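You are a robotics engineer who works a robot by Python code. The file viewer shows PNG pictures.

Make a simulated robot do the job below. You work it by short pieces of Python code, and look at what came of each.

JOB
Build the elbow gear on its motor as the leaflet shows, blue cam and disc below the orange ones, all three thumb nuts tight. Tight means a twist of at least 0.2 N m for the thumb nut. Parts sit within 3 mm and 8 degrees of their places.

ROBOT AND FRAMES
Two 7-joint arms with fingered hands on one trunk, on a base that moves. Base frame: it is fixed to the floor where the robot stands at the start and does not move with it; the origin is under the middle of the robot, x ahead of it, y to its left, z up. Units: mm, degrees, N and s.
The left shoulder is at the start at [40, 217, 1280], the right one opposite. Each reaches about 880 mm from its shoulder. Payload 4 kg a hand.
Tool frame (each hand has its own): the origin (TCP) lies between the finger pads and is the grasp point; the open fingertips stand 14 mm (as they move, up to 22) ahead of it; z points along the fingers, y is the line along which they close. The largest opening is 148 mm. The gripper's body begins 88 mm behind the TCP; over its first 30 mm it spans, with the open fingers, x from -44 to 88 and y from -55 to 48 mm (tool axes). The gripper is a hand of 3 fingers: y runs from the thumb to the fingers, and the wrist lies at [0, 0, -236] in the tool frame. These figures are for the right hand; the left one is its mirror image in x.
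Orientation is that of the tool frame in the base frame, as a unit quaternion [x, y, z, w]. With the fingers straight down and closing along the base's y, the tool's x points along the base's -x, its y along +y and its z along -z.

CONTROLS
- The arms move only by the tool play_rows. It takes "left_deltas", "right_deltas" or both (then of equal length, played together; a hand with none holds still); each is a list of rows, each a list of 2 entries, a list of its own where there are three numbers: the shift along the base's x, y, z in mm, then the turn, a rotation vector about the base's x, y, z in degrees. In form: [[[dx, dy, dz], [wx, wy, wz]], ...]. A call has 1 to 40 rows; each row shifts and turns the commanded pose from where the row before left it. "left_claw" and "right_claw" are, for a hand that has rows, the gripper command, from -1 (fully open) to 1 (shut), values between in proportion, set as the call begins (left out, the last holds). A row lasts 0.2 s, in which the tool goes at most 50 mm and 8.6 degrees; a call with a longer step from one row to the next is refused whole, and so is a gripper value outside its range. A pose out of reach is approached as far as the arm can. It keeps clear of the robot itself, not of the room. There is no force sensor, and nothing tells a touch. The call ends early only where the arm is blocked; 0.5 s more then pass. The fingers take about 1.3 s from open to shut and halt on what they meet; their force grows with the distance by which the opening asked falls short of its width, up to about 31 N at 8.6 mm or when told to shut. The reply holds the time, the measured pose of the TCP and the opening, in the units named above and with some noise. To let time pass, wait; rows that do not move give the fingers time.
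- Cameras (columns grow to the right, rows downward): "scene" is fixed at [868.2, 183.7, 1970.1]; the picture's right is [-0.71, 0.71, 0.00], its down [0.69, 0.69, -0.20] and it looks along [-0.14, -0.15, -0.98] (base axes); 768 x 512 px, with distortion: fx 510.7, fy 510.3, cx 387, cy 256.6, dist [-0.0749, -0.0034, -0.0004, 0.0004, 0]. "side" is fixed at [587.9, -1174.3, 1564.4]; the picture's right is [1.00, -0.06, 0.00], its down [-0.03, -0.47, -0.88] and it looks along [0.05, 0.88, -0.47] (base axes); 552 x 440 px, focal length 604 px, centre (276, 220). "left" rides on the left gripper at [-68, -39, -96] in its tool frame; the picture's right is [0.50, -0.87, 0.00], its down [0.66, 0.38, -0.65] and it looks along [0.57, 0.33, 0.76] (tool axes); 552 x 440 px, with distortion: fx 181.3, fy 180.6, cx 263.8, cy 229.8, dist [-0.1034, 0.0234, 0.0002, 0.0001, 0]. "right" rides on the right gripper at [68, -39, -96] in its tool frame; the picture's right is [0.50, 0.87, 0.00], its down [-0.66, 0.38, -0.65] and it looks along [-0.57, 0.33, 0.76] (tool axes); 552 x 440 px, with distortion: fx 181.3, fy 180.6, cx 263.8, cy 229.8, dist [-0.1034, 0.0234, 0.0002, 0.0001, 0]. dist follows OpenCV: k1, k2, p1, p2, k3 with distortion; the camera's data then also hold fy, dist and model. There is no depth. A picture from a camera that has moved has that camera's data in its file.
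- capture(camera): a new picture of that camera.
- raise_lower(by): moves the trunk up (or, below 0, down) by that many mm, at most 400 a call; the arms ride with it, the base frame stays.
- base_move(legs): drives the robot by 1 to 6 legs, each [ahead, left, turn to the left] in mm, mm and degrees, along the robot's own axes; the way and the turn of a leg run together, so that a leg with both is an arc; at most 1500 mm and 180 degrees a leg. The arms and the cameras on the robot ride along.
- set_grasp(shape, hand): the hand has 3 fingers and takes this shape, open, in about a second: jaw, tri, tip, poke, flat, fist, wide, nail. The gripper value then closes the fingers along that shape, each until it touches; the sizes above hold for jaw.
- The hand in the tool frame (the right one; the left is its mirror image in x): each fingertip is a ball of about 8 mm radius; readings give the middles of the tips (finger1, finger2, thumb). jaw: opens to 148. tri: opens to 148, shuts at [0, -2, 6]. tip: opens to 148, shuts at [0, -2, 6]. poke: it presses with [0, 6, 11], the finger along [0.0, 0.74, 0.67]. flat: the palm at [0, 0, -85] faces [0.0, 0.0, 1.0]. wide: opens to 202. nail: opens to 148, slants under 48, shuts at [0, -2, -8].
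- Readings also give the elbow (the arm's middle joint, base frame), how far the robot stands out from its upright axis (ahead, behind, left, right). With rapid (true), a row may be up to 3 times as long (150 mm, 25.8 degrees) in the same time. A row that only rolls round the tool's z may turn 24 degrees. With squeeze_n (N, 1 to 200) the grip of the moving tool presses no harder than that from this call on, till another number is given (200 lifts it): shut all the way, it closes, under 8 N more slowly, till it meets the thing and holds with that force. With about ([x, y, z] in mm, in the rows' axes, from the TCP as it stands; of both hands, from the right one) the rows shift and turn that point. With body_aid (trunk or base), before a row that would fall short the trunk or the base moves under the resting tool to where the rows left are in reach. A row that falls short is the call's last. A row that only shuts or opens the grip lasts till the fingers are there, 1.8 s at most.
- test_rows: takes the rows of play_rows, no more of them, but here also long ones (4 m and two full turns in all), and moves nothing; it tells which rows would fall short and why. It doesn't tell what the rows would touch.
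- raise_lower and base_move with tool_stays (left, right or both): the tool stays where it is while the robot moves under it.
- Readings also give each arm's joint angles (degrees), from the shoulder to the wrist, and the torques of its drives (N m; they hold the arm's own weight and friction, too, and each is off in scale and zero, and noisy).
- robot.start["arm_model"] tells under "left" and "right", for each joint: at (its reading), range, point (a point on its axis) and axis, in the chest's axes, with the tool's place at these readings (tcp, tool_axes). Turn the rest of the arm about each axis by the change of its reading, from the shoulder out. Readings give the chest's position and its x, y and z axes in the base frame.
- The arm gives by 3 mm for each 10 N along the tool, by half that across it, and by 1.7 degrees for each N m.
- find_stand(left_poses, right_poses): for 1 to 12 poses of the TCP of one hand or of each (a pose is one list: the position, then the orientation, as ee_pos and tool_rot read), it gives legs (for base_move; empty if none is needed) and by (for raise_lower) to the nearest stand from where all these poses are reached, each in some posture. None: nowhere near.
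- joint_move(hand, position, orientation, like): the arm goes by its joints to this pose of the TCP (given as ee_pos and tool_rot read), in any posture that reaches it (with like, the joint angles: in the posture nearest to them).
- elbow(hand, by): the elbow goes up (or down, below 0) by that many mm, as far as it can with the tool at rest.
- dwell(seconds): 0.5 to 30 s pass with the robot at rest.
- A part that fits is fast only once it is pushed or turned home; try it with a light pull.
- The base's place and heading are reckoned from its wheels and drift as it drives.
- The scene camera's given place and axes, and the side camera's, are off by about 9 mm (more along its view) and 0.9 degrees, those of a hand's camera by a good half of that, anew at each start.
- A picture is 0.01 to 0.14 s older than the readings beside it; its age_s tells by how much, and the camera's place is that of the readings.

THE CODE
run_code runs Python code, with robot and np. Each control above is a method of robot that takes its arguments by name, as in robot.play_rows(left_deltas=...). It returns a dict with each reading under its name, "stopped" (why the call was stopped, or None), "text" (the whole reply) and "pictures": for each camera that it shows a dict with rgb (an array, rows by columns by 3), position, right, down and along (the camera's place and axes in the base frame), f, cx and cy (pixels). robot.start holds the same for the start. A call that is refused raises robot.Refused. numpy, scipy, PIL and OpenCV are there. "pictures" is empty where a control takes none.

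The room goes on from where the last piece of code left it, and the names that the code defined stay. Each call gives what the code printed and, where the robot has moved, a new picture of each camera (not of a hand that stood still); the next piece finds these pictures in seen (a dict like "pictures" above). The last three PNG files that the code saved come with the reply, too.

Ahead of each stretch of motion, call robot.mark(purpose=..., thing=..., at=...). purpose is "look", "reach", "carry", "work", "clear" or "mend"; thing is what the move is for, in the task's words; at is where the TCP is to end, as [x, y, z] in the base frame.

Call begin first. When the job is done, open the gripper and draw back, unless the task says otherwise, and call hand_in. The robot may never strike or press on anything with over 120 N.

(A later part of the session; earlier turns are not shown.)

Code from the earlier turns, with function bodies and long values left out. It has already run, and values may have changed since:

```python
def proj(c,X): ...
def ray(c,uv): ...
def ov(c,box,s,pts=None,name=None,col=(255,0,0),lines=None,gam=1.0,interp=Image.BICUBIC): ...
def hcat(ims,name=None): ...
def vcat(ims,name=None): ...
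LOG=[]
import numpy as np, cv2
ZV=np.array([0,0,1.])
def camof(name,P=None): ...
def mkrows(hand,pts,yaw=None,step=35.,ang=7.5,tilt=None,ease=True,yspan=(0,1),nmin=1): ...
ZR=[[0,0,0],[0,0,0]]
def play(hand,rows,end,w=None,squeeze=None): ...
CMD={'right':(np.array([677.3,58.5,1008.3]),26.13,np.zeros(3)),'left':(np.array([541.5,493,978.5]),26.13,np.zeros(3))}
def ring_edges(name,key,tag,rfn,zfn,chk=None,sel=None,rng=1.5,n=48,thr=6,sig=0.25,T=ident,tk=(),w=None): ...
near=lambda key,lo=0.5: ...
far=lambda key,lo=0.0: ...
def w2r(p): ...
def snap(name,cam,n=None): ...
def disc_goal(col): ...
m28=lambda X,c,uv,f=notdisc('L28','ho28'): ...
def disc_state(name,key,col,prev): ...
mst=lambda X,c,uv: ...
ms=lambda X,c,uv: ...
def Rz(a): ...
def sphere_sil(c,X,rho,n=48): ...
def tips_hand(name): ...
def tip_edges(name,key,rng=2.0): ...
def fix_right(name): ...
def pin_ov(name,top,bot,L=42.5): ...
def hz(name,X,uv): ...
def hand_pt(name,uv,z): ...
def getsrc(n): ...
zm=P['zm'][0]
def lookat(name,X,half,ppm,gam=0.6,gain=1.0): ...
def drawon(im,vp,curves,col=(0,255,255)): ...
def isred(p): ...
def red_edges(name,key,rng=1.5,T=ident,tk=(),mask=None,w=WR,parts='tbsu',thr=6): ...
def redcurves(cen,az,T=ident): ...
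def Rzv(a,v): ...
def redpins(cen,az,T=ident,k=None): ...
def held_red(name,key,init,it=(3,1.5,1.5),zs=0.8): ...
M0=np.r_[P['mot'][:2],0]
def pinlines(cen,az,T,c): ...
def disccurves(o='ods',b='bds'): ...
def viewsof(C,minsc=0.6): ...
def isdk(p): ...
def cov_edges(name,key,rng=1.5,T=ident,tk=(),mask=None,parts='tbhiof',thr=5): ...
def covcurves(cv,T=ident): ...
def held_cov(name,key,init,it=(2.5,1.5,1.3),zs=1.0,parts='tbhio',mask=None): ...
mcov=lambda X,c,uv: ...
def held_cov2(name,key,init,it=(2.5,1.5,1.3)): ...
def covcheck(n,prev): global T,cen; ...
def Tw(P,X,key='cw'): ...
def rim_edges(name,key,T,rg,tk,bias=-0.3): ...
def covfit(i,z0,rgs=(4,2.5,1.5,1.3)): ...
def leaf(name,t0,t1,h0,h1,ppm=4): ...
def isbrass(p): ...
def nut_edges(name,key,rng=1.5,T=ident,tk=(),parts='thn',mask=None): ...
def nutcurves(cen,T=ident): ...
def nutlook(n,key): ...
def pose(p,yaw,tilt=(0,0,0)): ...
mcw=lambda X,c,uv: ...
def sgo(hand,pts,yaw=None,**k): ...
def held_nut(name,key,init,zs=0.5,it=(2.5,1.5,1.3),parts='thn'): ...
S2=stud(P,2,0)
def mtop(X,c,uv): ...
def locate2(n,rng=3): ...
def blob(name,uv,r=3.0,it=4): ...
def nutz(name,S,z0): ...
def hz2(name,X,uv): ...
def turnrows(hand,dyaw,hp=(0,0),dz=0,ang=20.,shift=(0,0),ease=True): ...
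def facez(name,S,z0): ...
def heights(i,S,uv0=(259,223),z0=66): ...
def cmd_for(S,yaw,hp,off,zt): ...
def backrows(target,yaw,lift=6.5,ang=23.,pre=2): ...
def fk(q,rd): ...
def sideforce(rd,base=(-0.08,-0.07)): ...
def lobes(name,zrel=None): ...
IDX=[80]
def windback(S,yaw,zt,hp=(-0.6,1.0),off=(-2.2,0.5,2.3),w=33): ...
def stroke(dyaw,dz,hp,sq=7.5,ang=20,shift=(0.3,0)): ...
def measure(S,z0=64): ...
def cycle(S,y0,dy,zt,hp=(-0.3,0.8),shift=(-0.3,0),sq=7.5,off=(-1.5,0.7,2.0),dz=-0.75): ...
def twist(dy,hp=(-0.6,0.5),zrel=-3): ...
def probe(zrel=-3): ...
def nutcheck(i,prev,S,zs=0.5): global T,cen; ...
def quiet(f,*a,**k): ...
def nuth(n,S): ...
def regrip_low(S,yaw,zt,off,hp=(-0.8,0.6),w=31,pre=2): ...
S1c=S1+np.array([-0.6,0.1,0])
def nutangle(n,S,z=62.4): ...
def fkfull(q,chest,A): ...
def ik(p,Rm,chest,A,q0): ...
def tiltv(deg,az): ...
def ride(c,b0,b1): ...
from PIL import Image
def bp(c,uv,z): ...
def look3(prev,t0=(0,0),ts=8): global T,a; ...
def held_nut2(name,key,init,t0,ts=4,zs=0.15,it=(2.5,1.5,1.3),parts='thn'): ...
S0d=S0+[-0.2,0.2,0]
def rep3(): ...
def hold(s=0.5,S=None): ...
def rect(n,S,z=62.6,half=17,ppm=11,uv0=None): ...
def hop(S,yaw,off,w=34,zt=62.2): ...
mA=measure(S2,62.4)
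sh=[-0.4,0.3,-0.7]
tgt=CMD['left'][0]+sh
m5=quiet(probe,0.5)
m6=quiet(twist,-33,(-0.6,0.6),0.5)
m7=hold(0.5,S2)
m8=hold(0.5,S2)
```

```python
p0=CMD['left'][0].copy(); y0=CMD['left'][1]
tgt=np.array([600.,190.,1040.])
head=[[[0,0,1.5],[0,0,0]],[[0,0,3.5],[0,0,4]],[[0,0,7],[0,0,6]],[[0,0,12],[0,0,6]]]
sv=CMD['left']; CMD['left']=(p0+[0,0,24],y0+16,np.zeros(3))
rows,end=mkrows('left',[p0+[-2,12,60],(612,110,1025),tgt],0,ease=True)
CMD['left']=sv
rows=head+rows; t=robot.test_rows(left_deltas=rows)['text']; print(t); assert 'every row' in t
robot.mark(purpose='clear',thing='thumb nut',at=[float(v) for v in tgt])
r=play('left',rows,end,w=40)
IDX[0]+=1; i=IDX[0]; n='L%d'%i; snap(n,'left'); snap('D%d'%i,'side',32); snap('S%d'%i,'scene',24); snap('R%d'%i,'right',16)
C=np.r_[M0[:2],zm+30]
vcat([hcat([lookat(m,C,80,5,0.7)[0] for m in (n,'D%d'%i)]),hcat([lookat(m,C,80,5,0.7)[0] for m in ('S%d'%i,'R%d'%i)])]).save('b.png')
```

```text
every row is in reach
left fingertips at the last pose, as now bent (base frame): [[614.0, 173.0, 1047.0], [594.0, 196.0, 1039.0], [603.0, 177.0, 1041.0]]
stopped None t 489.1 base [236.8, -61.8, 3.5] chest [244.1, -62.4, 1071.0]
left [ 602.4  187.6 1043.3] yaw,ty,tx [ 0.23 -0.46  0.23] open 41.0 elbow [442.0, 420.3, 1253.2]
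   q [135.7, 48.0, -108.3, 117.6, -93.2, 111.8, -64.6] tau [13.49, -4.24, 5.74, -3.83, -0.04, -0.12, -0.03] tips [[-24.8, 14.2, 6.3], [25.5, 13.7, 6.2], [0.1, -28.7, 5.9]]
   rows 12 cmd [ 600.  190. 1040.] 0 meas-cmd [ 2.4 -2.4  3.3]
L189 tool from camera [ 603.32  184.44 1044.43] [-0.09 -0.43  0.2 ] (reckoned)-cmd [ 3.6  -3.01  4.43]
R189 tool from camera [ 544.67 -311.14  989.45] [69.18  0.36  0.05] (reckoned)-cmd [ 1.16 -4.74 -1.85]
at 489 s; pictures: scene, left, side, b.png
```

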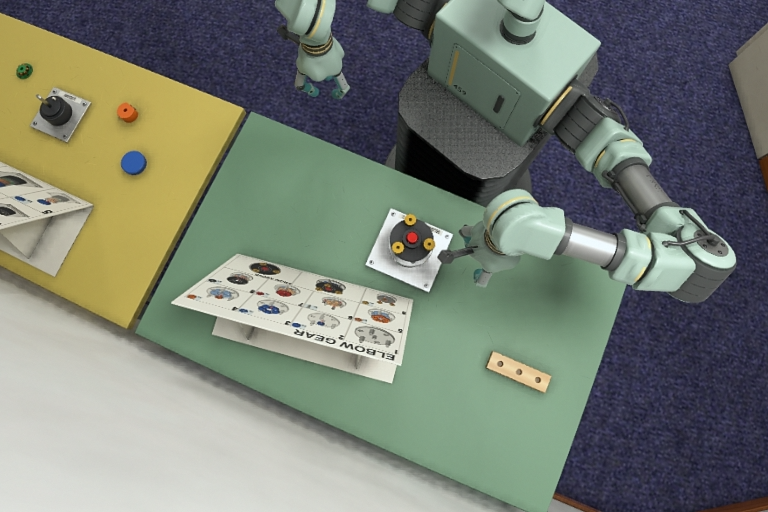

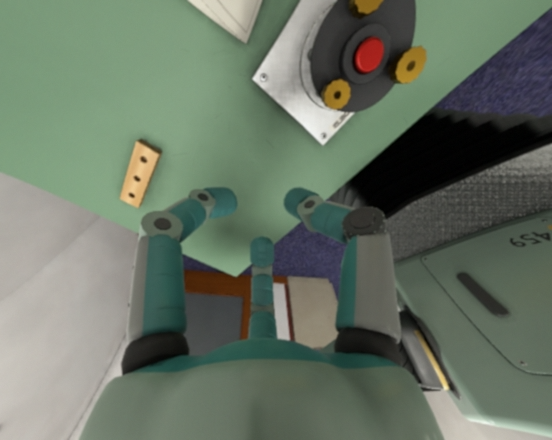

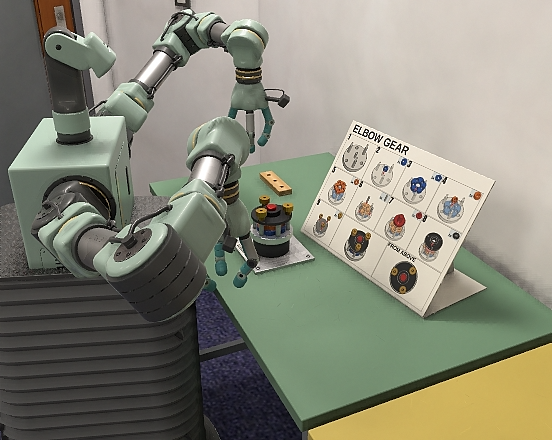

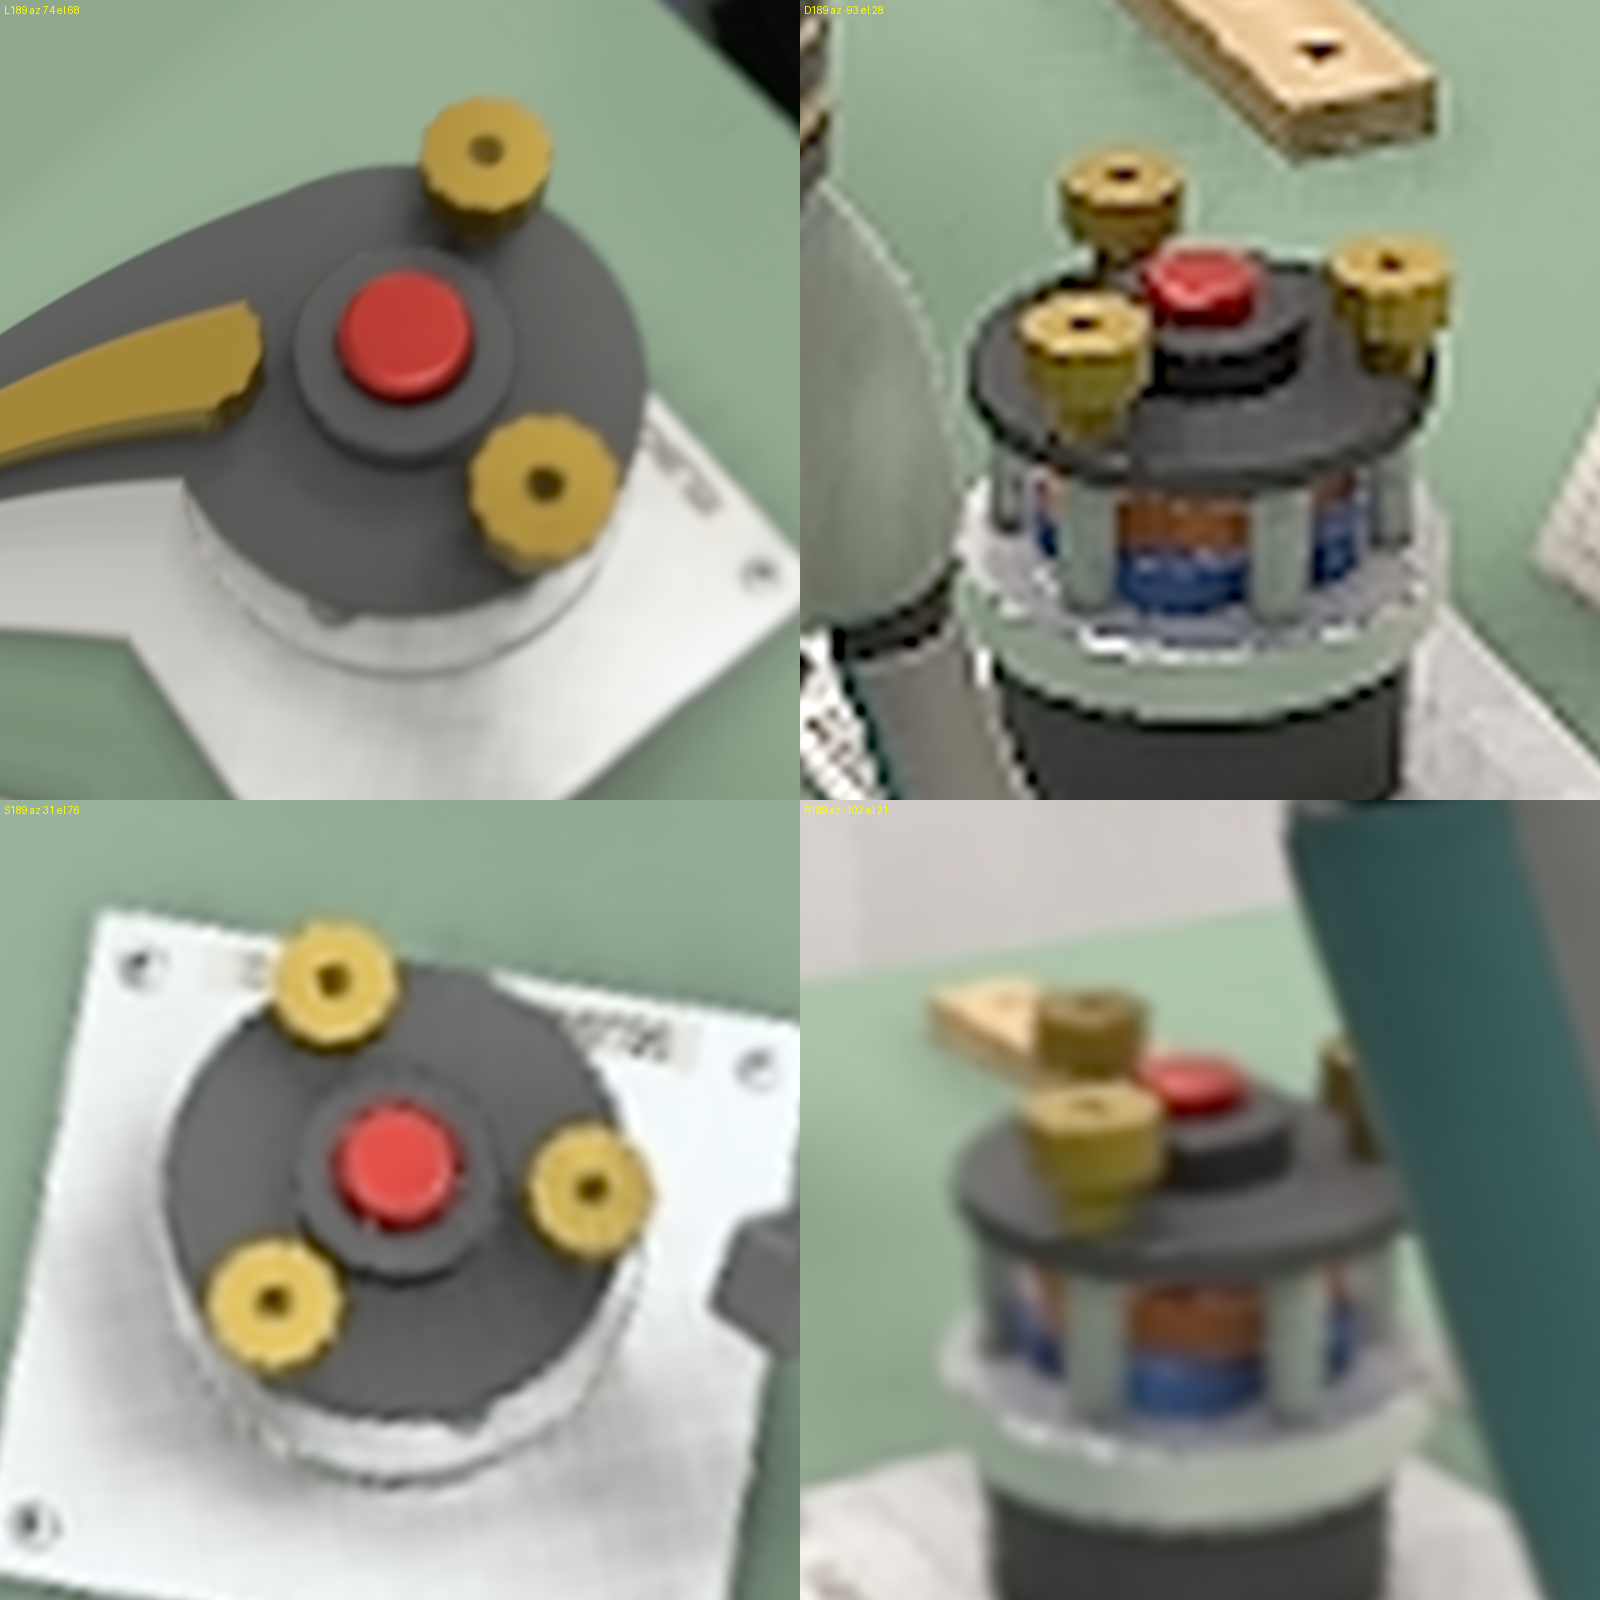

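```python
quiet(locate2,n)
print('angles A,B',nutangle(n,S2),nutangle(n,S1c))
# nut tops by triangulating the bores in the scene and side pictures
def tri(views,X0):
    A=np.zeros((3,3)); b=np.zeros(3)
    for m in views:
        c=camof(m); uv=blob(m,proj(c,X0)[0],2.2); v=ray(c,uv[None])[0]; v=v/np.linalg.norm(v); Pm=np.eye(3)-np.outer(v,v); A+=Pm; b+=Pm@c['position']
    return np.linalg.solve(A,b)
for nm,S in (('A',S2),('B',S1c),('3',S0d)):
    try: print(nm,(tri(['S%d'%i,'D%d'%i],S+(zm+62.4)*ZV)-S-zm*ZV).round(1))
    except Exception as e: print(nm,e)
s0=robot.start['pictures']; 
a=np.hstack([s0['scene']['rgb'],robot.capture(camera='scene')['pictures']['scene']['rgb']])
b=np.hstack([s0['side']['rgb'],robot.capture(camera='side')['pictures']['side']['rgb']])
Image.fromarray(a).save('a.png'); Image.fromarray(b).save('b.png')
```

```text
angles A,B (-9.2, 2.09) (-2.2, 3.01)
A [-0.3 -0.3 63.1]
B [ 0.5 -0.2 63.3]
3 [-0.2 -0.8 62.8]
at 489 s; pictures: a.png, b.png
```

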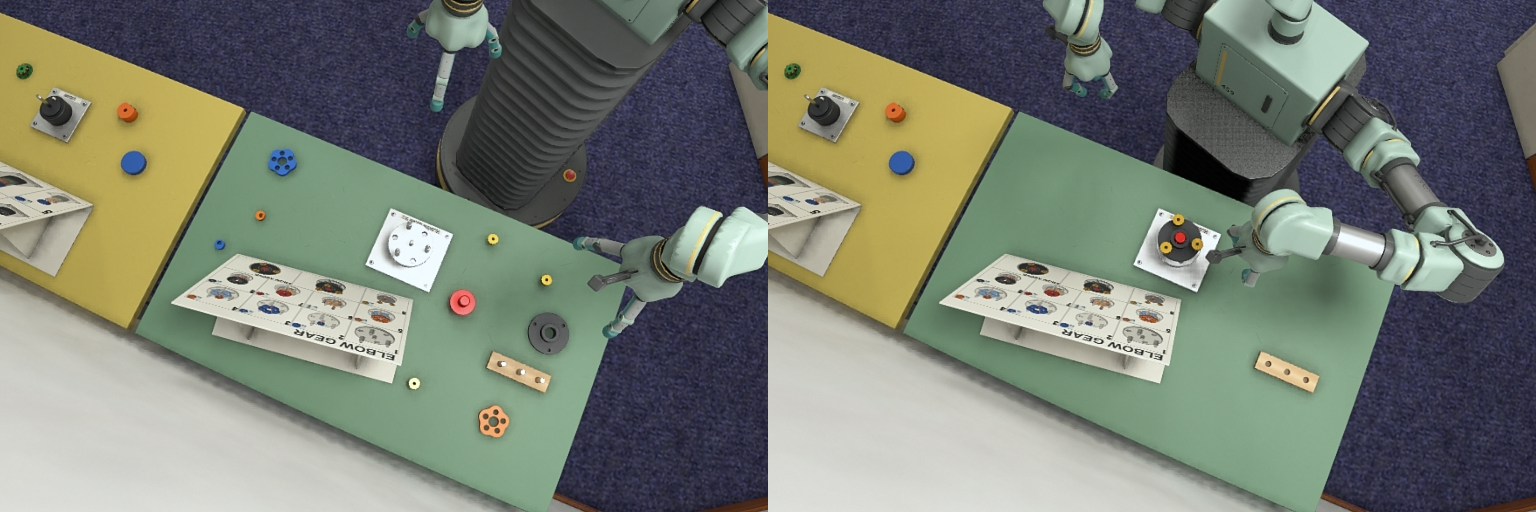

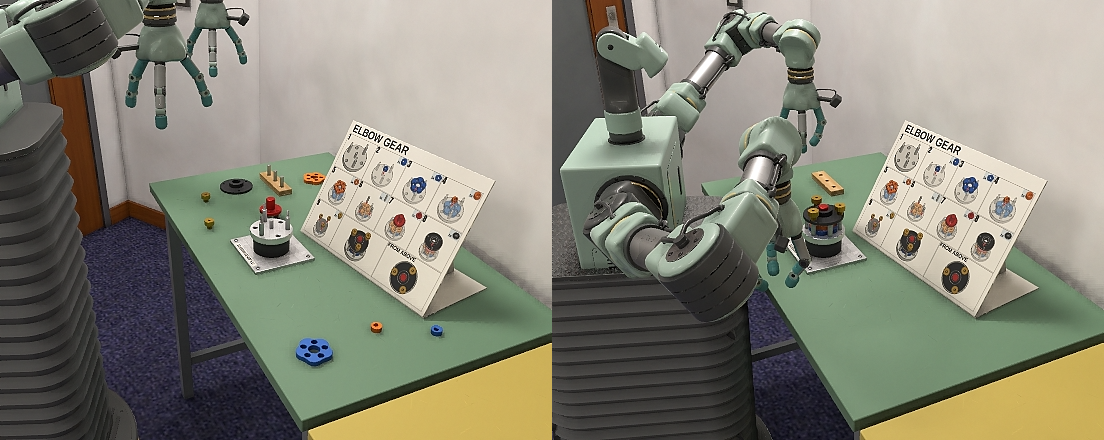

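Request:
hand_in()

```text
Handed in.
```

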